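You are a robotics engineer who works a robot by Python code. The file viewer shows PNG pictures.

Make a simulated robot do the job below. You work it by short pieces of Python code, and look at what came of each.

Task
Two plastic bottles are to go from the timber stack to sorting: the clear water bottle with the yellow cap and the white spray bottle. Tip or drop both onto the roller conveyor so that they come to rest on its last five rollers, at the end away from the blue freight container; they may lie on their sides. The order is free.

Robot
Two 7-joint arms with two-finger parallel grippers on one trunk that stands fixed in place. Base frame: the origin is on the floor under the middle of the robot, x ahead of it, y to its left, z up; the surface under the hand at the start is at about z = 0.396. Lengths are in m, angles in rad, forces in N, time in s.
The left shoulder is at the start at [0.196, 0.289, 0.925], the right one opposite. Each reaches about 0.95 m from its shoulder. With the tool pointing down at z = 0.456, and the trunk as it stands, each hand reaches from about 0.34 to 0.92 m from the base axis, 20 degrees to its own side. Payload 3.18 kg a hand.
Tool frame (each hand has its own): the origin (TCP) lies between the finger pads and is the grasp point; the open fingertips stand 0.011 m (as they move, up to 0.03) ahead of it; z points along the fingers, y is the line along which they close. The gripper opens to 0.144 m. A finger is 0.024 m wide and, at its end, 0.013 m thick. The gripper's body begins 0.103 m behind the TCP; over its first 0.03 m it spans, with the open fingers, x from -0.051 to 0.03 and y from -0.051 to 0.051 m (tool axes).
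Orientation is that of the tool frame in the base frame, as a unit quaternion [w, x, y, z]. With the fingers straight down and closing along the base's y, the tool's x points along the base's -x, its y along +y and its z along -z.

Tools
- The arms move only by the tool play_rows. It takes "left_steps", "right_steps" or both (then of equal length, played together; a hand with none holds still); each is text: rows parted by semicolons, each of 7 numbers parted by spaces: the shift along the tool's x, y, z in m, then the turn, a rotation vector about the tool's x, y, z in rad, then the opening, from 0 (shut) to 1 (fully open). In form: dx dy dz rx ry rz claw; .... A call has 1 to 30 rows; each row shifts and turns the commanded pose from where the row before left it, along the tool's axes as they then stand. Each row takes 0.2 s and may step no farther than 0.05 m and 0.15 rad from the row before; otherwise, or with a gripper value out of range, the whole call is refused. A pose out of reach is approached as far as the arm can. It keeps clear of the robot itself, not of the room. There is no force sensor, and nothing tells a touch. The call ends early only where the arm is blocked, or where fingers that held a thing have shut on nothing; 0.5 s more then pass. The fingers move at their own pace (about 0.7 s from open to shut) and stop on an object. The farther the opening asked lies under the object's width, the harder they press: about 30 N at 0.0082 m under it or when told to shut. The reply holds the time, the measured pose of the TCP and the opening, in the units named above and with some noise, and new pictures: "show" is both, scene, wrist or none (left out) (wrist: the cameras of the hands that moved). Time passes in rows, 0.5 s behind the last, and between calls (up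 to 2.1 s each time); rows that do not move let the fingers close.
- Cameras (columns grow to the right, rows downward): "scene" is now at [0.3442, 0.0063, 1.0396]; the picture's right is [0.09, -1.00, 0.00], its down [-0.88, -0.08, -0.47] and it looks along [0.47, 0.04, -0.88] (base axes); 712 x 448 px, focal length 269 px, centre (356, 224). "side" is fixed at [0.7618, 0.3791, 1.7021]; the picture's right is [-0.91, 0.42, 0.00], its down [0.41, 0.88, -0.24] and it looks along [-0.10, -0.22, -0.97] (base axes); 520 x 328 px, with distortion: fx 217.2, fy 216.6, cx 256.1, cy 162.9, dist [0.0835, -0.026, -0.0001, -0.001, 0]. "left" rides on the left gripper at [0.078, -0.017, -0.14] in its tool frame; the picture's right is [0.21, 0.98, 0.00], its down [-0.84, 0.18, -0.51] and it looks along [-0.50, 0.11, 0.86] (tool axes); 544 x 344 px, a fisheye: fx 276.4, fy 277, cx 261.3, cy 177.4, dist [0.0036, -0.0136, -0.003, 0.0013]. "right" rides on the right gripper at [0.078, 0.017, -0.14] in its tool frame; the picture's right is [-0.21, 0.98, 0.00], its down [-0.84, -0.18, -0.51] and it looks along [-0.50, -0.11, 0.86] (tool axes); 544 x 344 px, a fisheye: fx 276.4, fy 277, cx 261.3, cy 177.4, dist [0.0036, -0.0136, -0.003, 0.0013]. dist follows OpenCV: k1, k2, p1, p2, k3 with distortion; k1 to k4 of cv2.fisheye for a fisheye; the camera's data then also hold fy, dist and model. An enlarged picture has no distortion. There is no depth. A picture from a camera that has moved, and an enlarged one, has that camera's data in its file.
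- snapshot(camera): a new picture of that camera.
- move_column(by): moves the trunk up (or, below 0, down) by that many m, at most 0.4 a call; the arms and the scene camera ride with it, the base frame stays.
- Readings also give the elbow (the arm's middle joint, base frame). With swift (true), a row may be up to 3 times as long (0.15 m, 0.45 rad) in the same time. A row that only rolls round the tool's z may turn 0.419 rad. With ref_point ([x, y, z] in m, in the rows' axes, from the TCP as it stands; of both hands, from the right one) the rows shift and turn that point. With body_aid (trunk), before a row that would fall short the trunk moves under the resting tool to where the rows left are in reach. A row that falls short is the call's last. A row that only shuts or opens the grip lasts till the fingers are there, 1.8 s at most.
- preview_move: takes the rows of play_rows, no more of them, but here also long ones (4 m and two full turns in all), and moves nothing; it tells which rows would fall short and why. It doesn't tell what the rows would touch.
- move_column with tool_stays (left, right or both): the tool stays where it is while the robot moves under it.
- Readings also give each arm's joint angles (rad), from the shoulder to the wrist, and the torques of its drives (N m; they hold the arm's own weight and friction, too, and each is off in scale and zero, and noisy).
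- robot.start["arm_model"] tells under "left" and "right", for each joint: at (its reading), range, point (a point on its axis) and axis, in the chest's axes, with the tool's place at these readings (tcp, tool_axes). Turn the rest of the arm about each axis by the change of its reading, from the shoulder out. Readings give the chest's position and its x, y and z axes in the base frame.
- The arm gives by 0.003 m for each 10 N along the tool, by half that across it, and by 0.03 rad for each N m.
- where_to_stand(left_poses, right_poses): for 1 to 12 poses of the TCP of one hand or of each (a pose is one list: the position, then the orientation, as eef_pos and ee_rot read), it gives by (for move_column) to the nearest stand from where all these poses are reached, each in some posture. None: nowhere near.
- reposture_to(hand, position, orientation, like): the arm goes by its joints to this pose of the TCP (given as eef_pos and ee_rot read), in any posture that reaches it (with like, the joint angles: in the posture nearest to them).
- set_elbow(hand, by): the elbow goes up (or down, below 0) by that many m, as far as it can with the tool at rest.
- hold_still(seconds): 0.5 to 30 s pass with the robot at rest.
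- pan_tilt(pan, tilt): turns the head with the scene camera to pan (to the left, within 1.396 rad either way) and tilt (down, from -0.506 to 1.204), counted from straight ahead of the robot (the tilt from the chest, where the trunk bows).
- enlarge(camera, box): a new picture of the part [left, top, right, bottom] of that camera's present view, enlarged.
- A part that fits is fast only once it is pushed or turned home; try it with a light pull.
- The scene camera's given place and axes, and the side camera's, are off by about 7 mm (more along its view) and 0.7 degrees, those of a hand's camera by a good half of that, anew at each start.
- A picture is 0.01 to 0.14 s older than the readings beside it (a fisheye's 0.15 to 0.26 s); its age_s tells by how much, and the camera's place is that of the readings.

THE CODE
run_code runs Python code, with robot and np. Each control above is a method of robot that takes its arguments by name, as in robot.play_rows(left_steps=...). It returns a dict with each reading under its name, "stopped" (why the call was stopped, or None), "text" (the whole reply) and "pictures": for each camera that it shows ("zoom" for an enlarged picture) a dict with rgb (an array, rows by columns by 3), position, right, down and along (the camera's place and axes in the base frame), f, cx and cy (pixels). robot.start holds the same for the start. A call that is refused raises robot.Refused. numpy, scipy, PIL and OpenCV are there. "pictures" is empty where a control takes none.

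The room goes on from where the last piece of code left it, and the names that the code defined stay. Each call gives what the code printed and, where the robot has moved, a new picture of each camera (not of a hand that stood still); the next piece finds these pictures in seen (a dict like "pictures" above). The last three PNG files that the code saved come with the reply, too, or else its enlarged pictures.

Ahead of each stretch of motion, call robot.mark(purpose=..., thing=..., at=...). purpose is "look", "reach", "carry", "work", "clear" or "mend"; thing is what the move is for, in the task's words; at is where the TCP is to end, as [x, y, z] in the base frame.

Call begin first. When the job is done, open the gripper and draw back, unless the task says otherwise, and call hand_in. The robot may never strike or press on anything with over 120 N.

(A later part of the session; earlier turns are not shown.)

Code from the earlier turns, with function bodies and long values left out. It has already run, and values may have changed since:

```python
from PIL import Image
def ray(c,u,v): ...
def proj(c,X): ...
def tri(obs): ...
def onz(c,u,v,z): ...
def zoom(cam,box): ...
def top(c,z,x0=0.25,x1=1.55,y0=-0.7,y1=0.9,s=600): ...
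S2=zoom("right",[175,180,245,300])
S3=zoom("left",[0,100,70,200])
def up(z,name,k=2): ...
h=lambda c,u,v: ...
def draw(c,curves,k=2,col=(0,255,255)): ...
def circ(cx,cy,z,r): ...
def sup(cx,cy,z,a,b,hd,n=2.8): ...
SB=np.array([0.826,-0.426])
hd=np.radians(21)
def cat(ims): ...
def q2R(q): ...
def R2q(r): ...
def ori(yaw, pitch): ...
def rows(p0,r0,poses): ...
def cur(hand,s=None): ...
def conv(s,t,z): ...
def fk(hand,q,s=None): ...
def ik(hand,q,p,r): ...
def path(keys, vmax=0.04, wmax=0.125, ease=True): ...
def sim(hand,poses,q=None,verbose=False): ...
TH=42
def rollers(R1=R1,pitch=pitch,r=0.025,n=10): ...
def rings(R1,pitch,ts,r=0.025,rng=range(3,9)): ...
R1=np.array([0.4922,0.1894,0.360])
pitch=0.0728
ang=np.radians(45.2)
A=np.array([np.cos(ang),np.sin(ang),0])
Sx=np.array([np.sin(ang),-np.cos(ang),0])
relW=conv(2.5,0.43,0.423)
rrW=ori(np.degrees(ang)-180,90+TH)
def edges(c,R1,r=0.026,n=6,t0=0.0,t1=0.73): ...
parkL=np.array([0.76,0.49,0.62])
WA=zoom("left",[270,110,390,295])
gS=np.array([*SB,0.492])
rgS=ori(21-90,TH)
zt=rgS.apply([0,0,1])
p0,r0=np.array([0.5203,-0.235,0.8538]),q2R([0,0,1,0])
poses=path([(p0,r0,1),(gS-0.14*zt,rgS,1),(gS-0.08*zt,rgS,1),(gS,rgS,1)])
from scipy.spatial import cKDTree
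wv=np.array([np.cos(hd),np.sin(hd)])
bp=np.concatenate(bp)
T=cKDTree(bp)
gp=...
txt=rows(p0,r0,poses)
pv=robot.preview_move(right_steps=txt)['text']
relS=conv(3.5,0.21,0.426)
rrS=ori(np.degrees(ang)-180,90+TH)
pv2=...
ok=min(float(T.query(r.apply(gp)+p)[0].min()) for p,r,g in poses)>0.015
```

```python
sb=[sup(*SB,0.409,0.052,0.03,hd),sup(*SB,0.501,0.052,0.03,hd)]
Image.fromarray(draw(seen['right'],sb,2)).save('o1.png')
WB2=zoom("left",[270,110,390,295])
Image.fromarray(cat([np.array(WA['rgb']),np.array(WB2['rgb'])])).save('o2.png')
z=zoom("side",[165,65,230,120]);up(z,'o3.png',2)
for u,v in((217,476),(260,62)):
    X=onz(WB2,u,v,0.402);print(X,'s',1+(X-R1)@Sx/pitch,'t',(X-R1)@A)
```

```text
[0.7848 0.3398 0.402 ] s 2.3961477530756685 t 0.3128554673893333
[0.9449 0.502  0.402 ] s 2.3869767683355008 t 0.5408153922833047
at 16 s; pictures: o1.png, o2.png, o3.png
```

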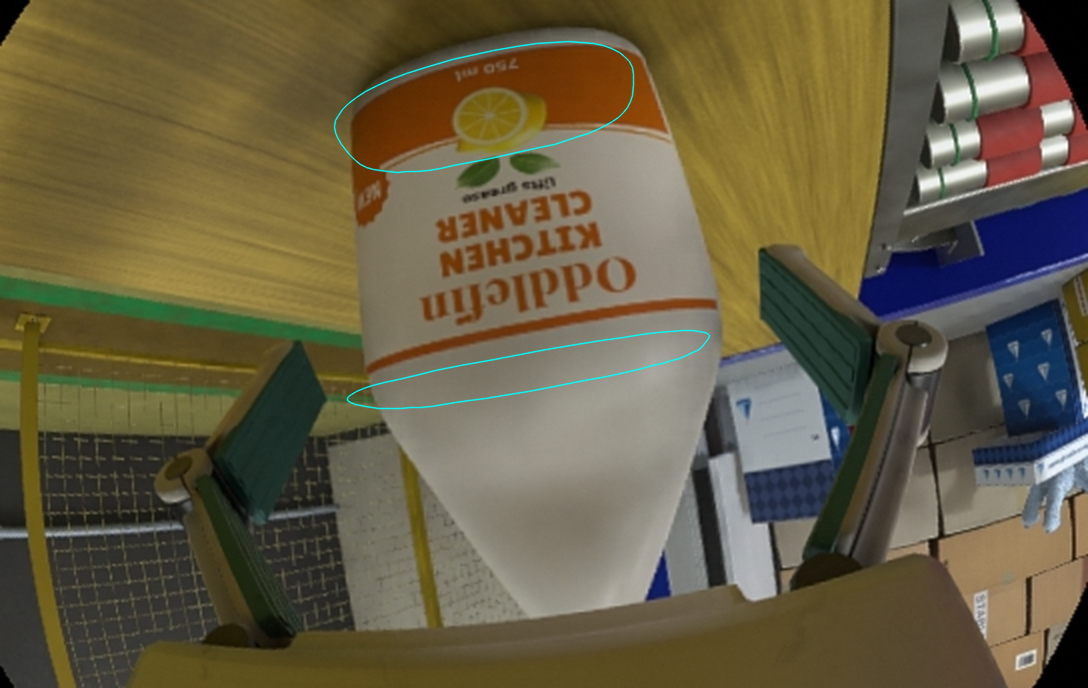

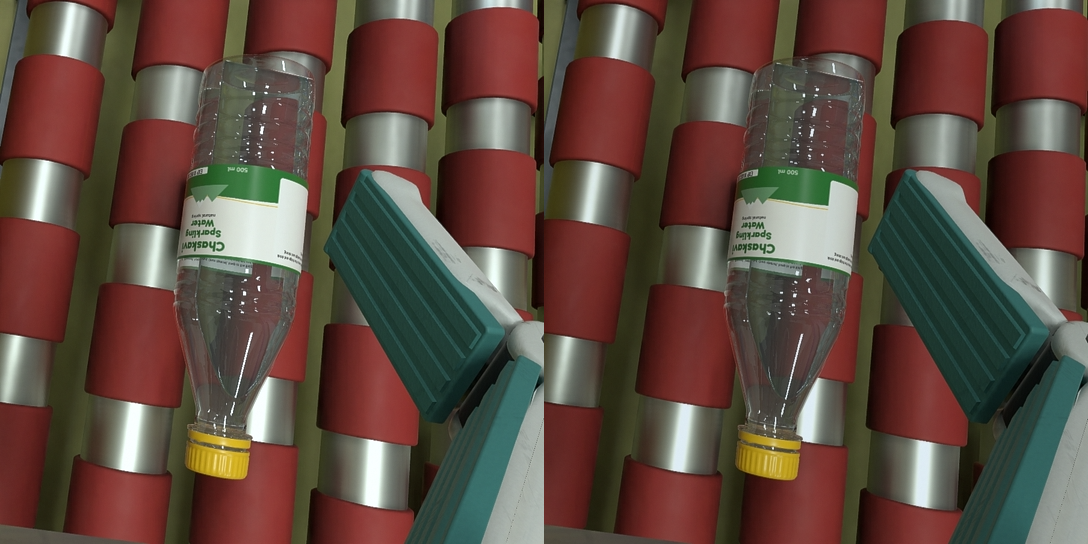

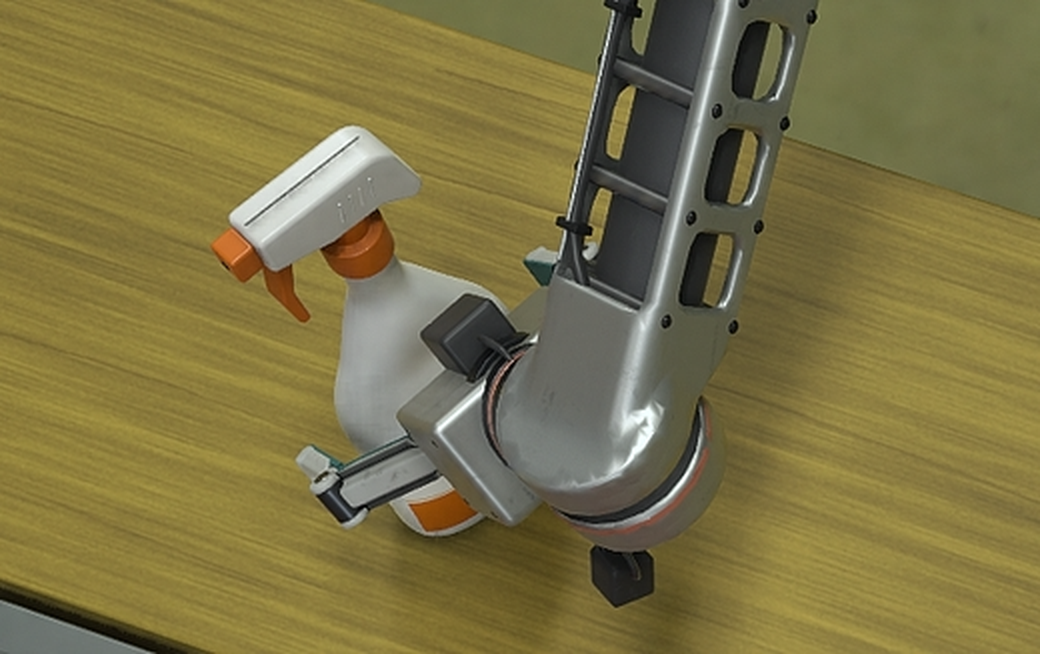

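```python
c=seen['right']
nv=np.array([np.sin(hd),-np.cos(hd),0]);w3=np.r_[wv,0]
for name,obs in (('lemon',[h(c,491,118),h(S2,673,187)]),('lemon3',[h(c,491,118),h(S2,673,187),h(S3,762,443)]),('O',[h(c,616,274),h(S2,697,356)]),('O3',[h(c,616,274),h(S2,697,356),h(S3,657,565)])):
    X,e=tri(obs);print(name,X,e,'w',(X-gS)@w3,'n',(X-gS)@nv)
SB2=SB+0.0035*wv
sb=[sup(*SB2,0.406,0.051,0.029,hd),sup(*SB2,0.494,0.051,0.029,hd)]
Image.fromarray(draw(c,sb,2)).save('o1.png')
```

```text
lemon [ 0.8209 -0.4022  0.4298] [0.0004, 0.0004] w 0.0037797480583836034 n -0.023990441182994947
lemon3 [ 0.8192 -0.4026  0.4314] [0.0023, 0.0011, 0.0031] w 0.0020006198338975135 n -0.024285082403846716
O [ 0.8444 -0.3946  0.4837] [0.0002, 0.0002] w 0.028376482948061343 n -0.022693394029021888
O3 [ 0.842  -0.3953  0.4853] [0.0029, 0.0015, 0.0041] w 0.025961929751002272 n -0.022867251043375798
at 16 s; pictures: o1.png
```

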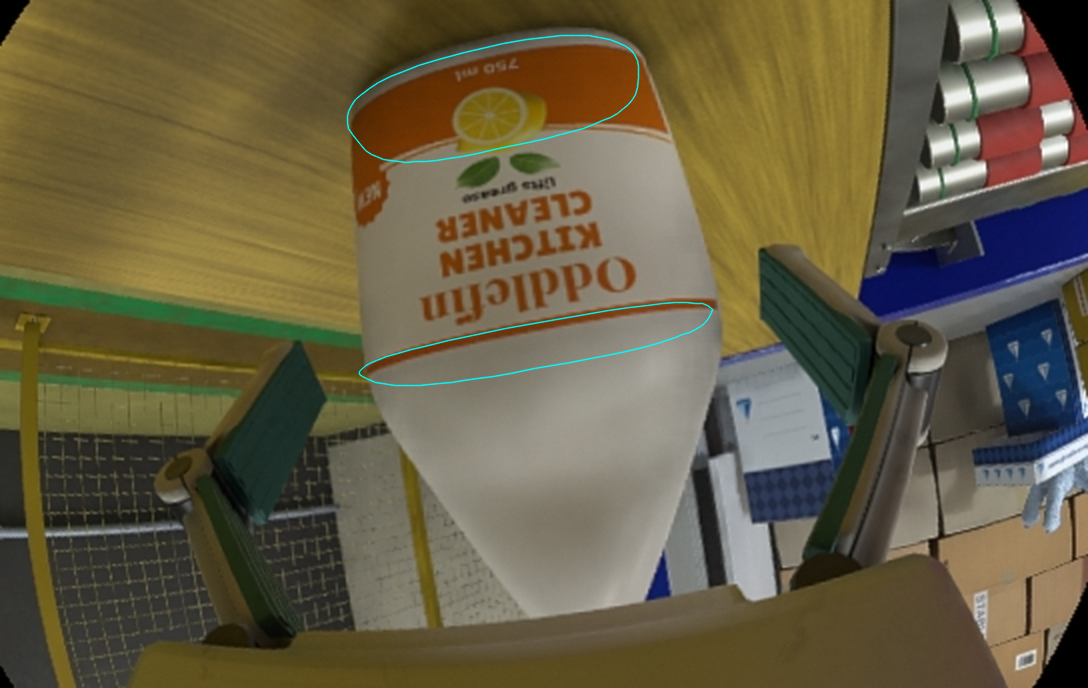

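```python
gS2=gS+0.004*w3+0.004*nv+[0,0,-0.008]
GS=0.58
robot.mark(purpose="reach",thing="white spray bottle",at=gS2.tolist())
st=robot.play_rows(right_steps=rows(gS,rgS,[(gS2,rgS,0.9),(gS2,rgS,GS)]));print(st['text'])
z=zoom("side",[165,65,230,120]);up(z,'o3.png',2)
```

```text
t: 17.7
left_eef_pos: [0.7585, 0.4899, 0.6201]
left_ee_rot: [-0.138, 0.862, 0.358, 0.33]
left_opening: 0.142
left_joint angles: [2.491, 1.014, -2.046, 1.864, 1.227, -1.588, -0.791]
left_joint torques: [20.5, 0.83, 11.82, 0.14, -1.12, -0.3, 0.34]
left_elbow: [0.4114, 0.5821, 0.9343]
right_eef_pos: [0.8324, -0.4285, 0.484]
right_ee_rot: [0.335, 0.517, 0.754, -0.229]
right_opening: 0.1029
right_joint angles: [2.21, 0.398, -2.142, 1.094, -2.698, 1.621, -1.377]
right_joint torques: [27.7, 0.45, 6.39, -2.65, -0.56, 0.47, 0.13]
right_elbow: [0.5344, -0.403, 0.8475]
right joints allow a turn about the tool's z of: [4.363, -1.745]
trunk travel left (down, up): [-0.02, 0.35]
chest position: [0.1817, -0.0, 0.9399]
chest axes: [[0.6878, 0.0, -0.7259], [0.0, 1.0, 0.0], [0.7259, 0.0, 0.6878]]
head pan, tilt: [0.093, 1.082]
at 18 s; pictures: scene, right, side, o3.png
```

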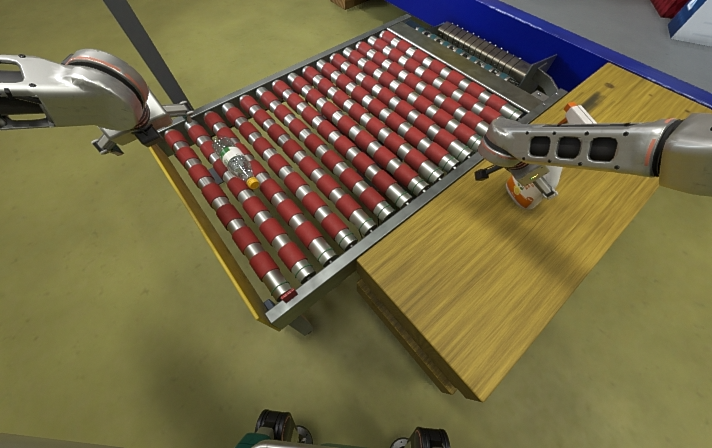

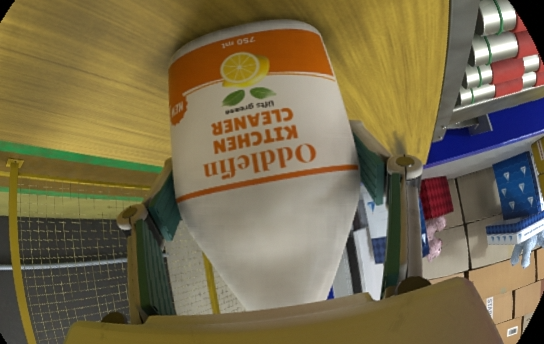

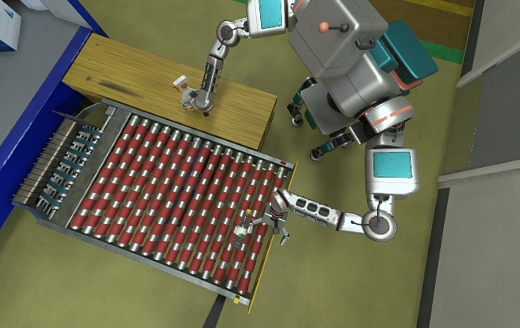

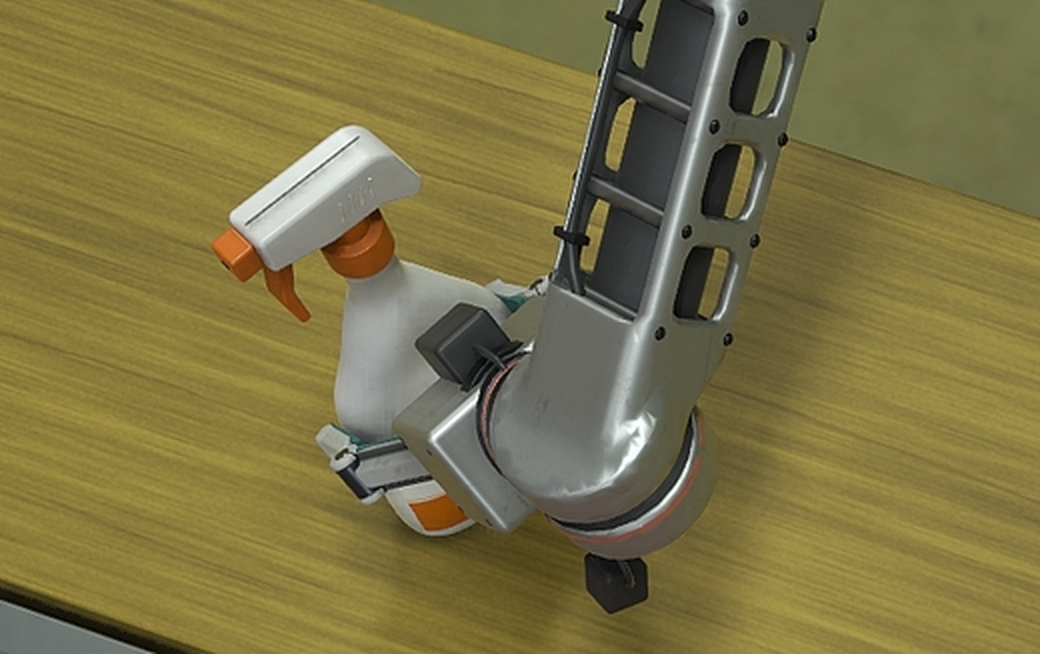

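```python
relS=conv(3.47,0.215,0.428);rrS=ori(np.degrees(ang)-180+0.4,90+TH)
mid=gS2+(relS-gS2)*0.04;mid[2]=gS2[2]+0.07
pre=relS+(gS2-relS)*0.04;pre[2]=relS[2]+0.07
poses=path([(gS2,rgS,GS),(mid,rgS,GS),(pre,rrS,GS),(relS,rrS,GS)],vmax=0.035,wmax=0.11)
loc=rgS.inv().apply(bp+0.004*w3+0.004*nv-gS2)
print([round(float((r.apply(loc)+p)[:,2].min()),3) for p,r,g in poses])
txt=rows(gS2,rgS,poses)
pv=robot.preview_move(right_steps=txt)['text'];print(len(poses),pv,relS)
if pv.startswith('every'):
    robot.mark(purpose="carry",thing="white spray bottle",at=relS.tolist())
    st=robot.play_rows(right_steps=txt);print(st['text'])
    z=zoom("side",[200,150,290,255]);up(z,'o3.png',2)
```

```text
[0.412, 0.445, 0.465, 0.462, 0.459, 0.457, 0.455, 0.454, 0.454, 0.454, 0.454, 0.455, 0.456, 0.457, 0.458, 0.46, 0.462, 0.463, 0.465, 0.467, 0.468, 0.468, 0.444, 0.411, 0.398]
25 every row is in reach [0.7713 0.2153 0.428 ]
t: 23.5
left_eef_pos: [0.7592, 0.4904, 0.6194]
left_ee_rot: [-0.138, 0.862, 0.358, 0.33]
left_opening: 0.142
left_joint angles: [2.491, 1.016, -2.046, 1.864, 1.227, -1.588, -0.792]
left_joint torques: [20.28, -0.06, 11.8, 0.06, -1.1, -0.29, 0.21]
left_elbow: [0.4114, 0.5821, 0.9343]
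right_eef_pos: [0.77, 0.215, 0.4268]
right_ee_rot: [-0.137, 0.861, 0.364, 0.327]
right_opening: 0.1021
right_joint angles: [1.772, -0.243, -1.531, 0.761, -2.639, 0.696, 0.304]
right_joint torques: [26.46, -11.69, 8.24, 6.84, -0.06, -1.64, 0.12]
right_elbow: [0.482, -0.1707, 0.7281]
right joints allow a turn about the tool's z of: [2.967, 0.0]
trunk travel left (down, up): [-0.02, 0.35]
chest position: [0.1822, 0.0002, 0.9397]
chest axes: [[0.6872, -0.0001, -0.7265], [0.0, 1.0, -0.0002], [0.7265, 0.0001, 0.6872]]
head pan, tilt: [0.093, 1.082]
at 23 s; pictures: scene, right, side, o3.png
```

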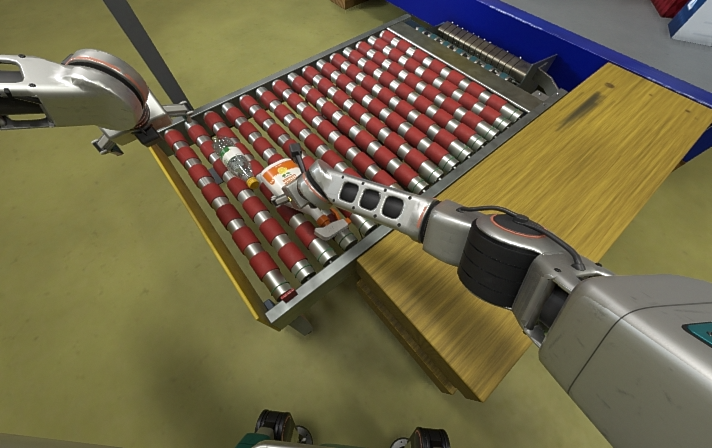

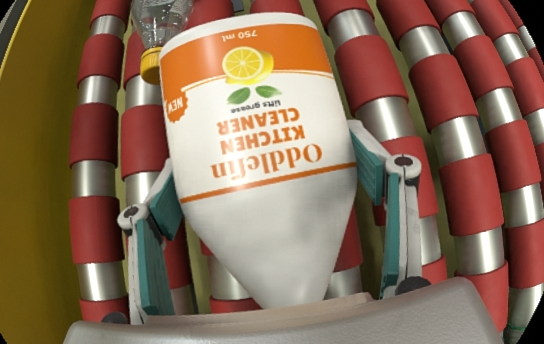

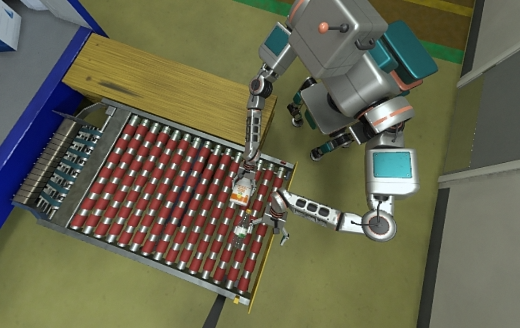

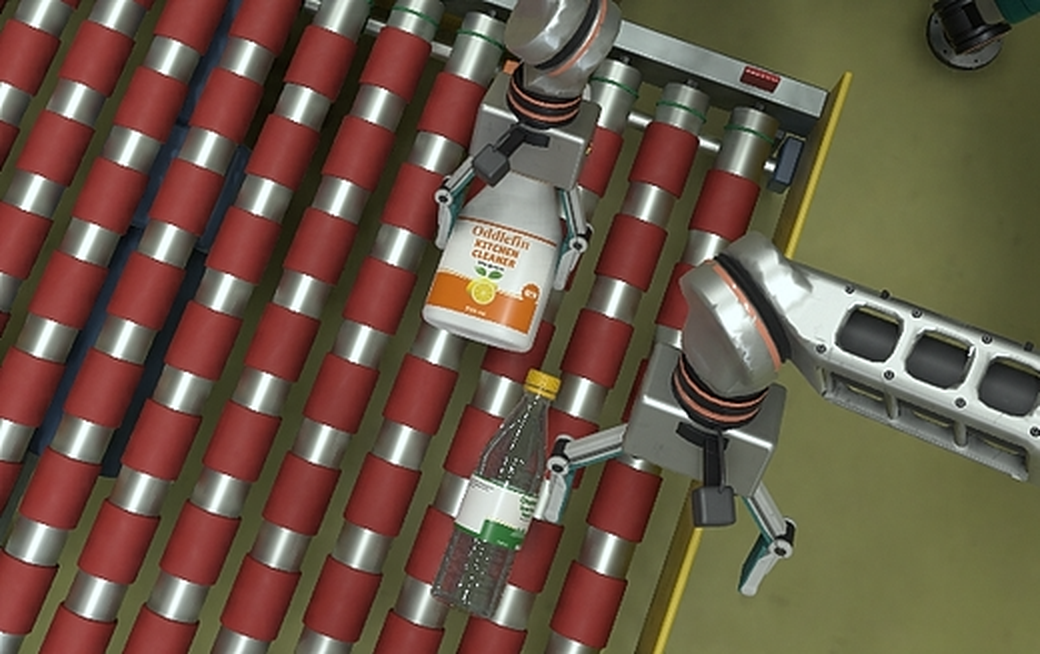

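```python
z=zoom("scene",[230,140,400,280]);up(z,'o3.png',2)
Image.fromarray(draw(seen['right'],edges(seen['right'],R1,t0=0.12),2)).save('o1.png')
parkR=np.array([0.67,0.06,0.62]);zt=rrS.apply([0,0,1]);rpark=ori(-125,125)
posesC=[(relS,rrS,1.0)]+path([(relS,rrS,1),(relS-0.05*zt+[0,0,0.03],rrS,1),(parkR,rrS,1.0)])
txtC=rows(relS,rrS,posesC)
print(len(posesC),robot.preview_move(right_steps=txtC)['text'])
```

```text
10 every row is in reach
at 23 s; pictures: scene, side, o3.png, o1.png
```

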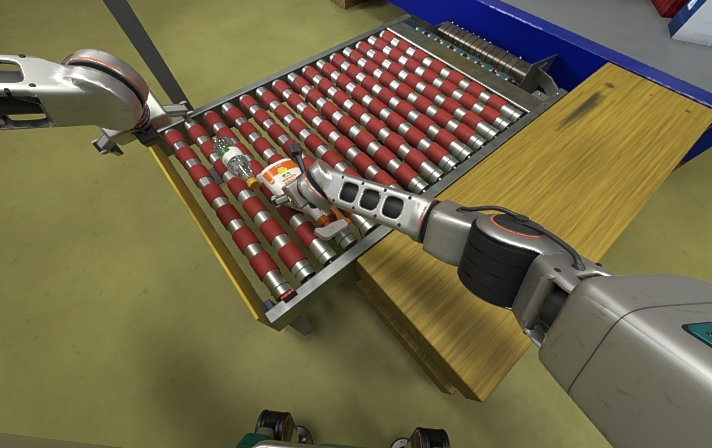

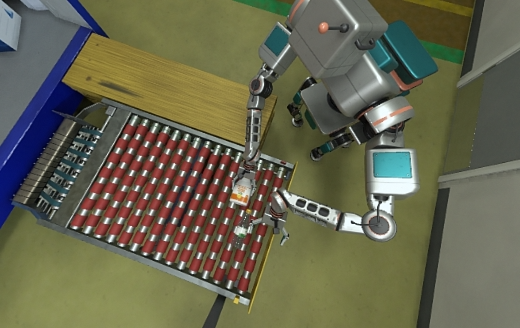

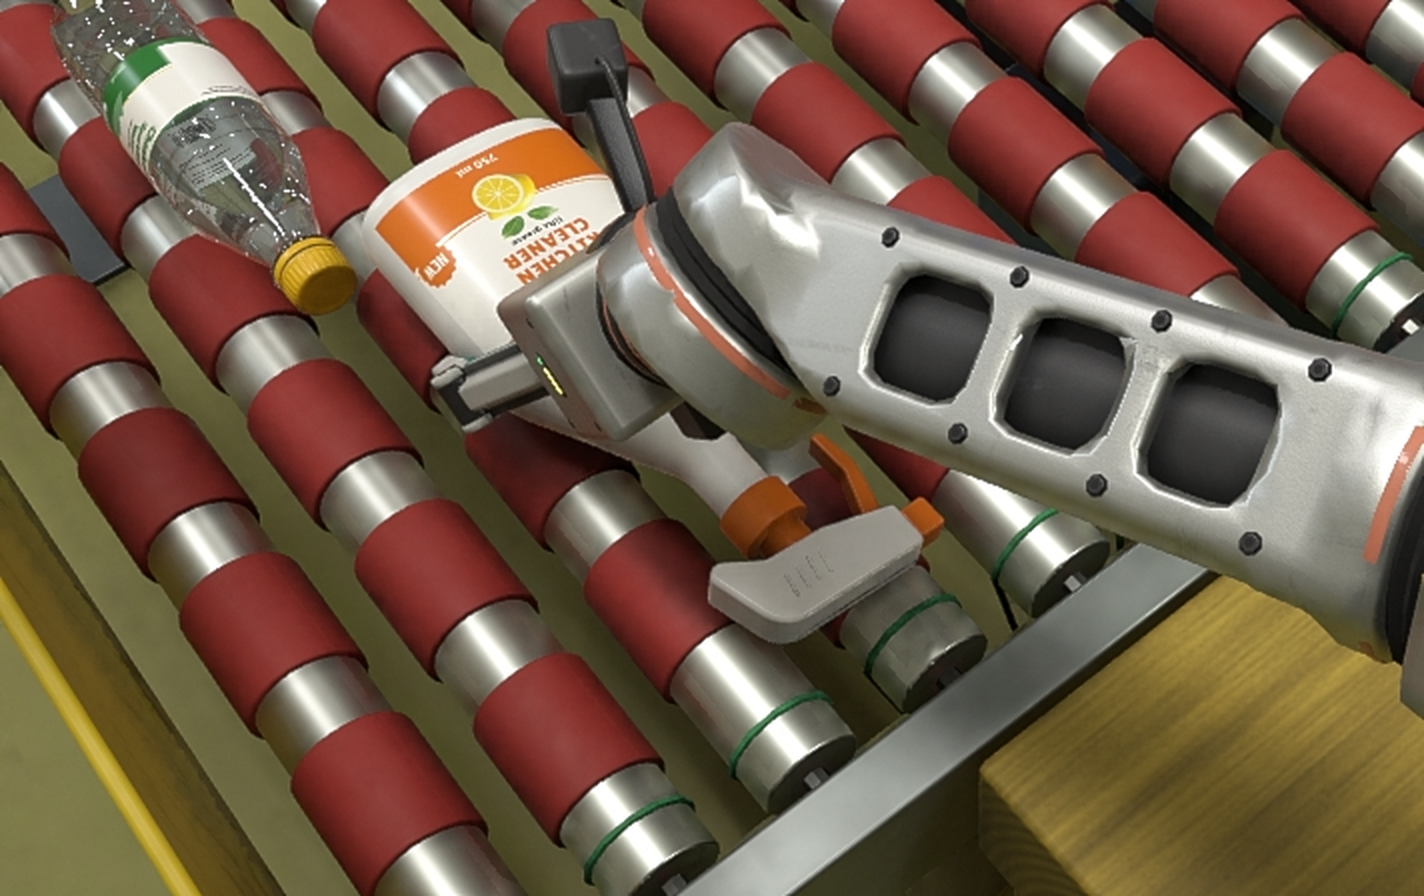

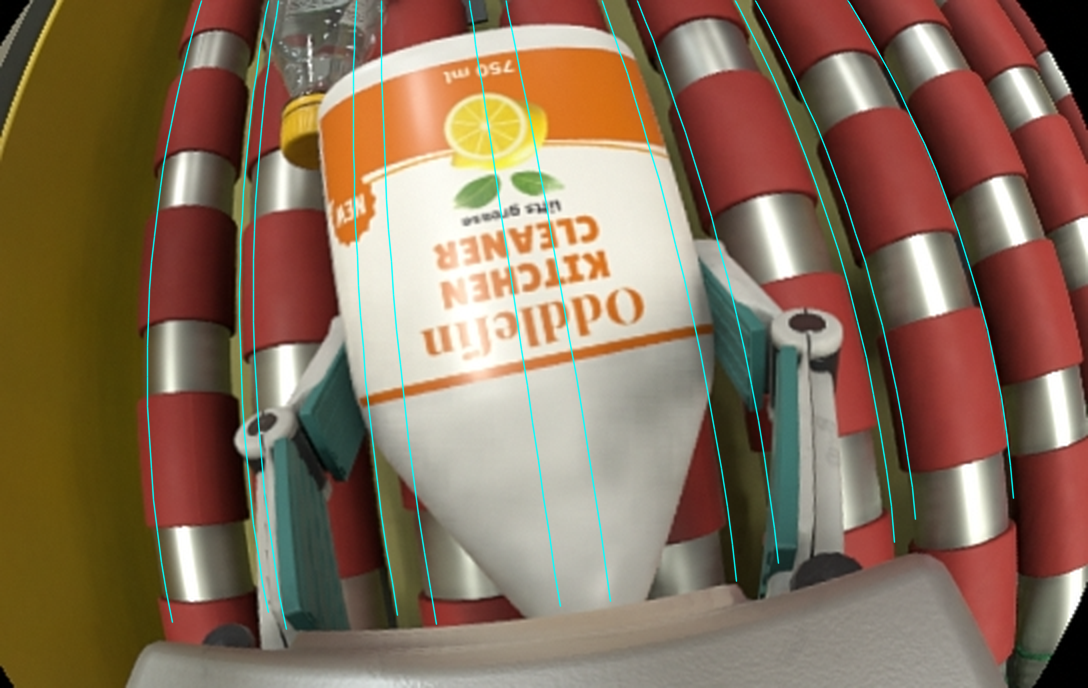

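```python
robot.mark(purpose="clear",thing="white spray bottle",at=parkR.tolist())
st=robot.play_rows(right_steps=txtC);print(st['text'])
F1=zoom("side",[200,150,290,255]);up(F1,'o3.png',2)
F2=zoom("scene",[190,110,400,300]);up(F2,'o2.png',2)
```

```text
t: 26.5
left_eef_pos: [0.7589, 0.4901, 0.6197]
left_ee_rot: [-0.138, 0.863, 0.357, 0.331]
left_opening: 0.142
left_joint angles: [2.489, 1.014, -2.046, 1.864, 1.227, -1.588, -0.791]
left_joint torques: [21.61, 0.46, 11.69, 0.74, -1.11, -0.41, 0.2]
left_elbow: [0.4114, 0.5821, 0.9343]
right_eef_pos: [0.6698, 0.0601, 0.6191]
right_ee_rot: [-0.138, 0.861, 0.36, 0.332]
right_opening: 0.1441
right_joint angles: [2.026, 0.384, -1.538, 1.97, -2.836, 1.302, 0.545]
right_joint torques: [22.18, -1.15, 10.38, 3.54, -0.38, -0.54, -0.06]
right_elbow: [0.5237, -0.3943, 0.8016]
right joints allow a turn about the tool's z of: [2.443, -4.887]
trunk travel left (down, up): [-0.02, 0.35]
chest position: [0.1818, -0.0, 0.9399]
chest axes: [[0.6877, -0.0001, -0.726], [0.0001, 1.0, 0.0], [0.726, 0.0, 0.6877]]
head pan, tilt: [0.093, 1.082]
at 27 s; pictures: scene, right, side, o3.png, o2.png
```

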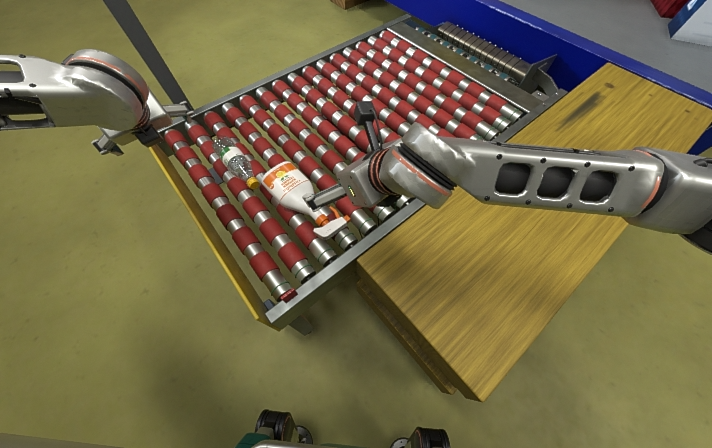

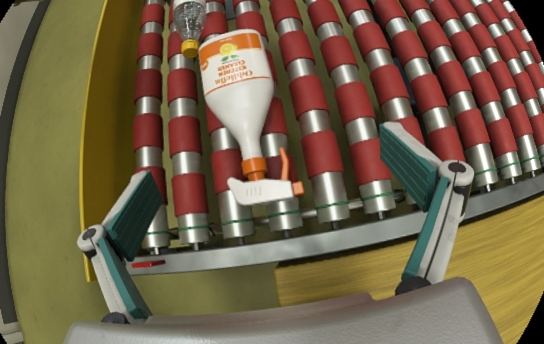

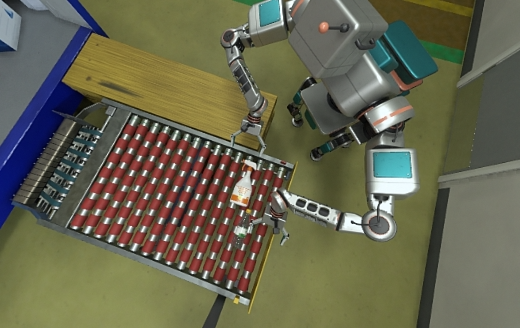

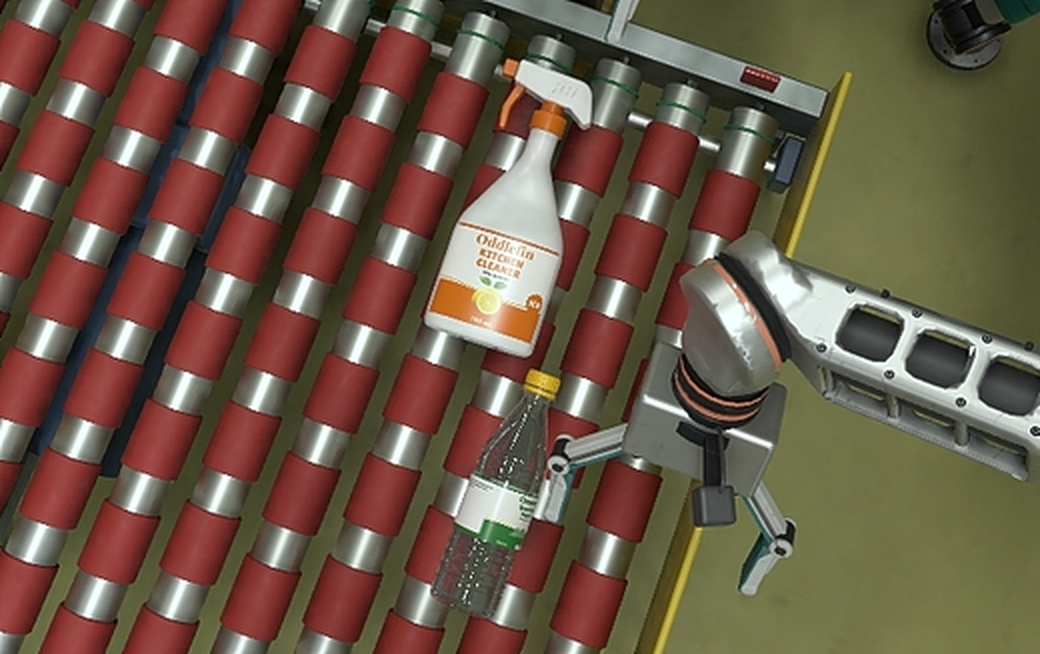

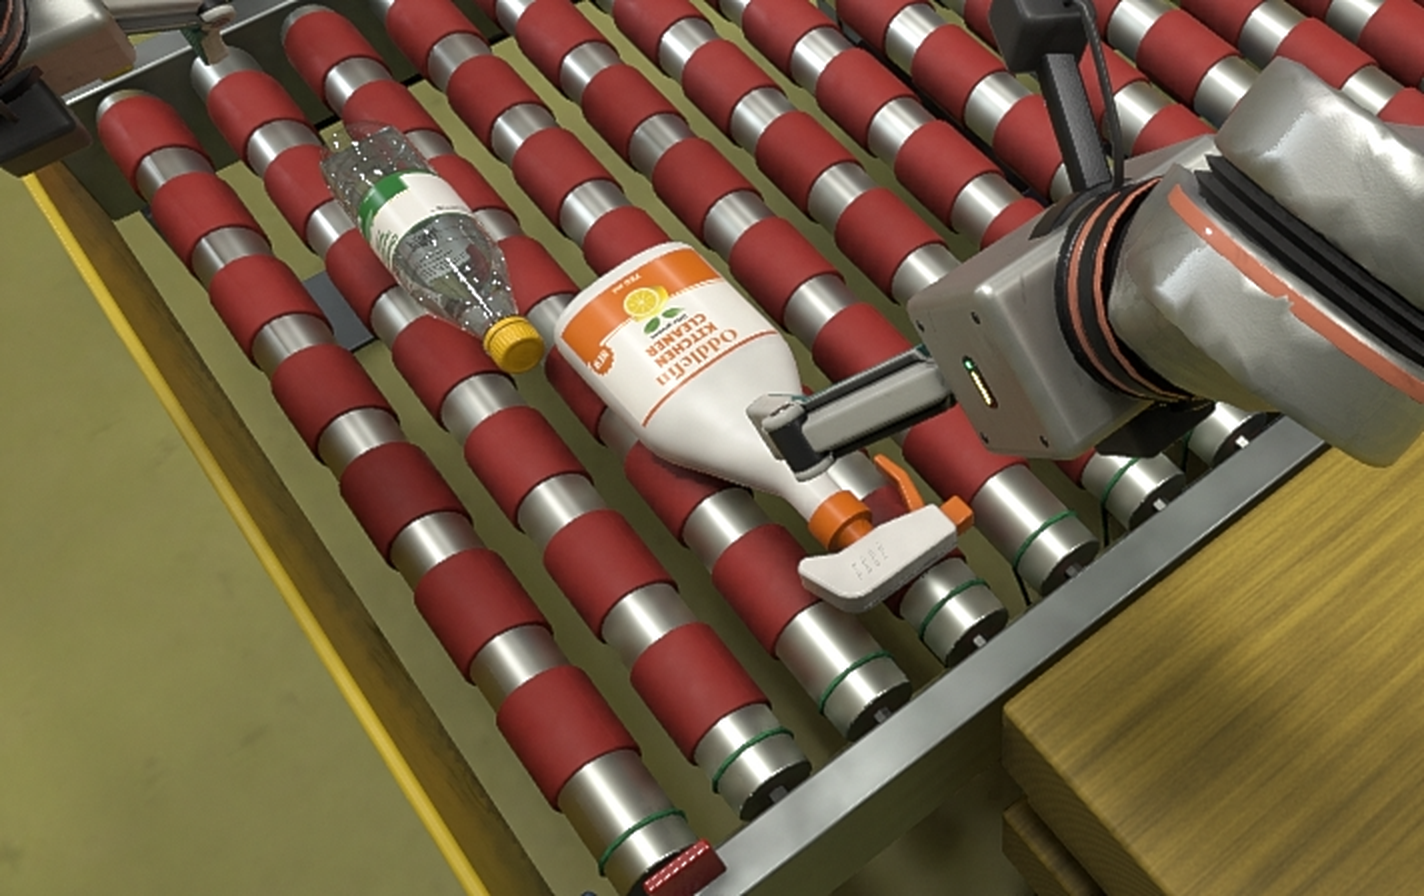

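```python
st=robot.hold_still(seconds=1.0)
F3=zoom("side",[200,150,290,255])
Image.fromarray(cat([np.array(F1['rgb']),np.array(F3['rgb'])])).save('o1.png')
```

```text
at 28 s; pictures: scene, side, o1.png
```

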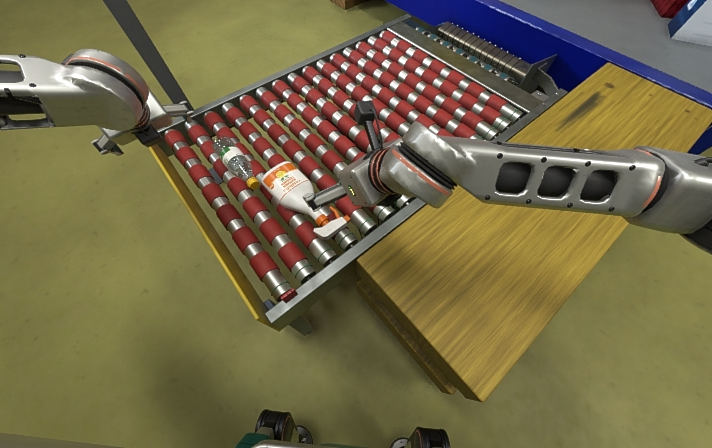

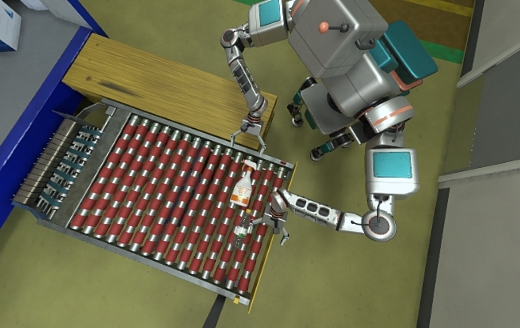

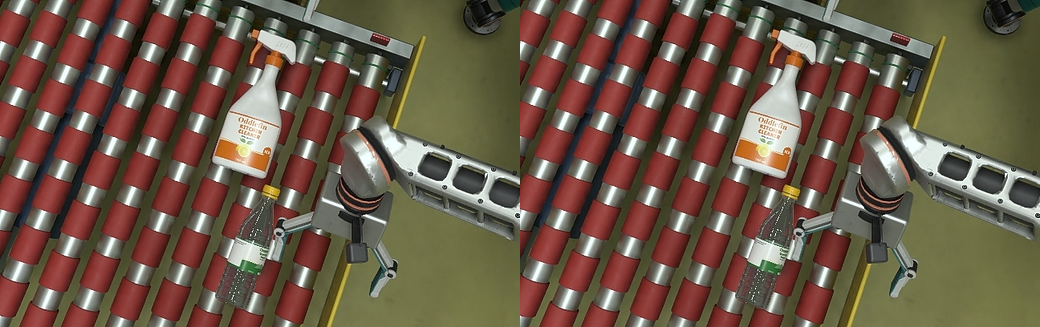

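Request:
hand_in()

```text
Handed in.
```

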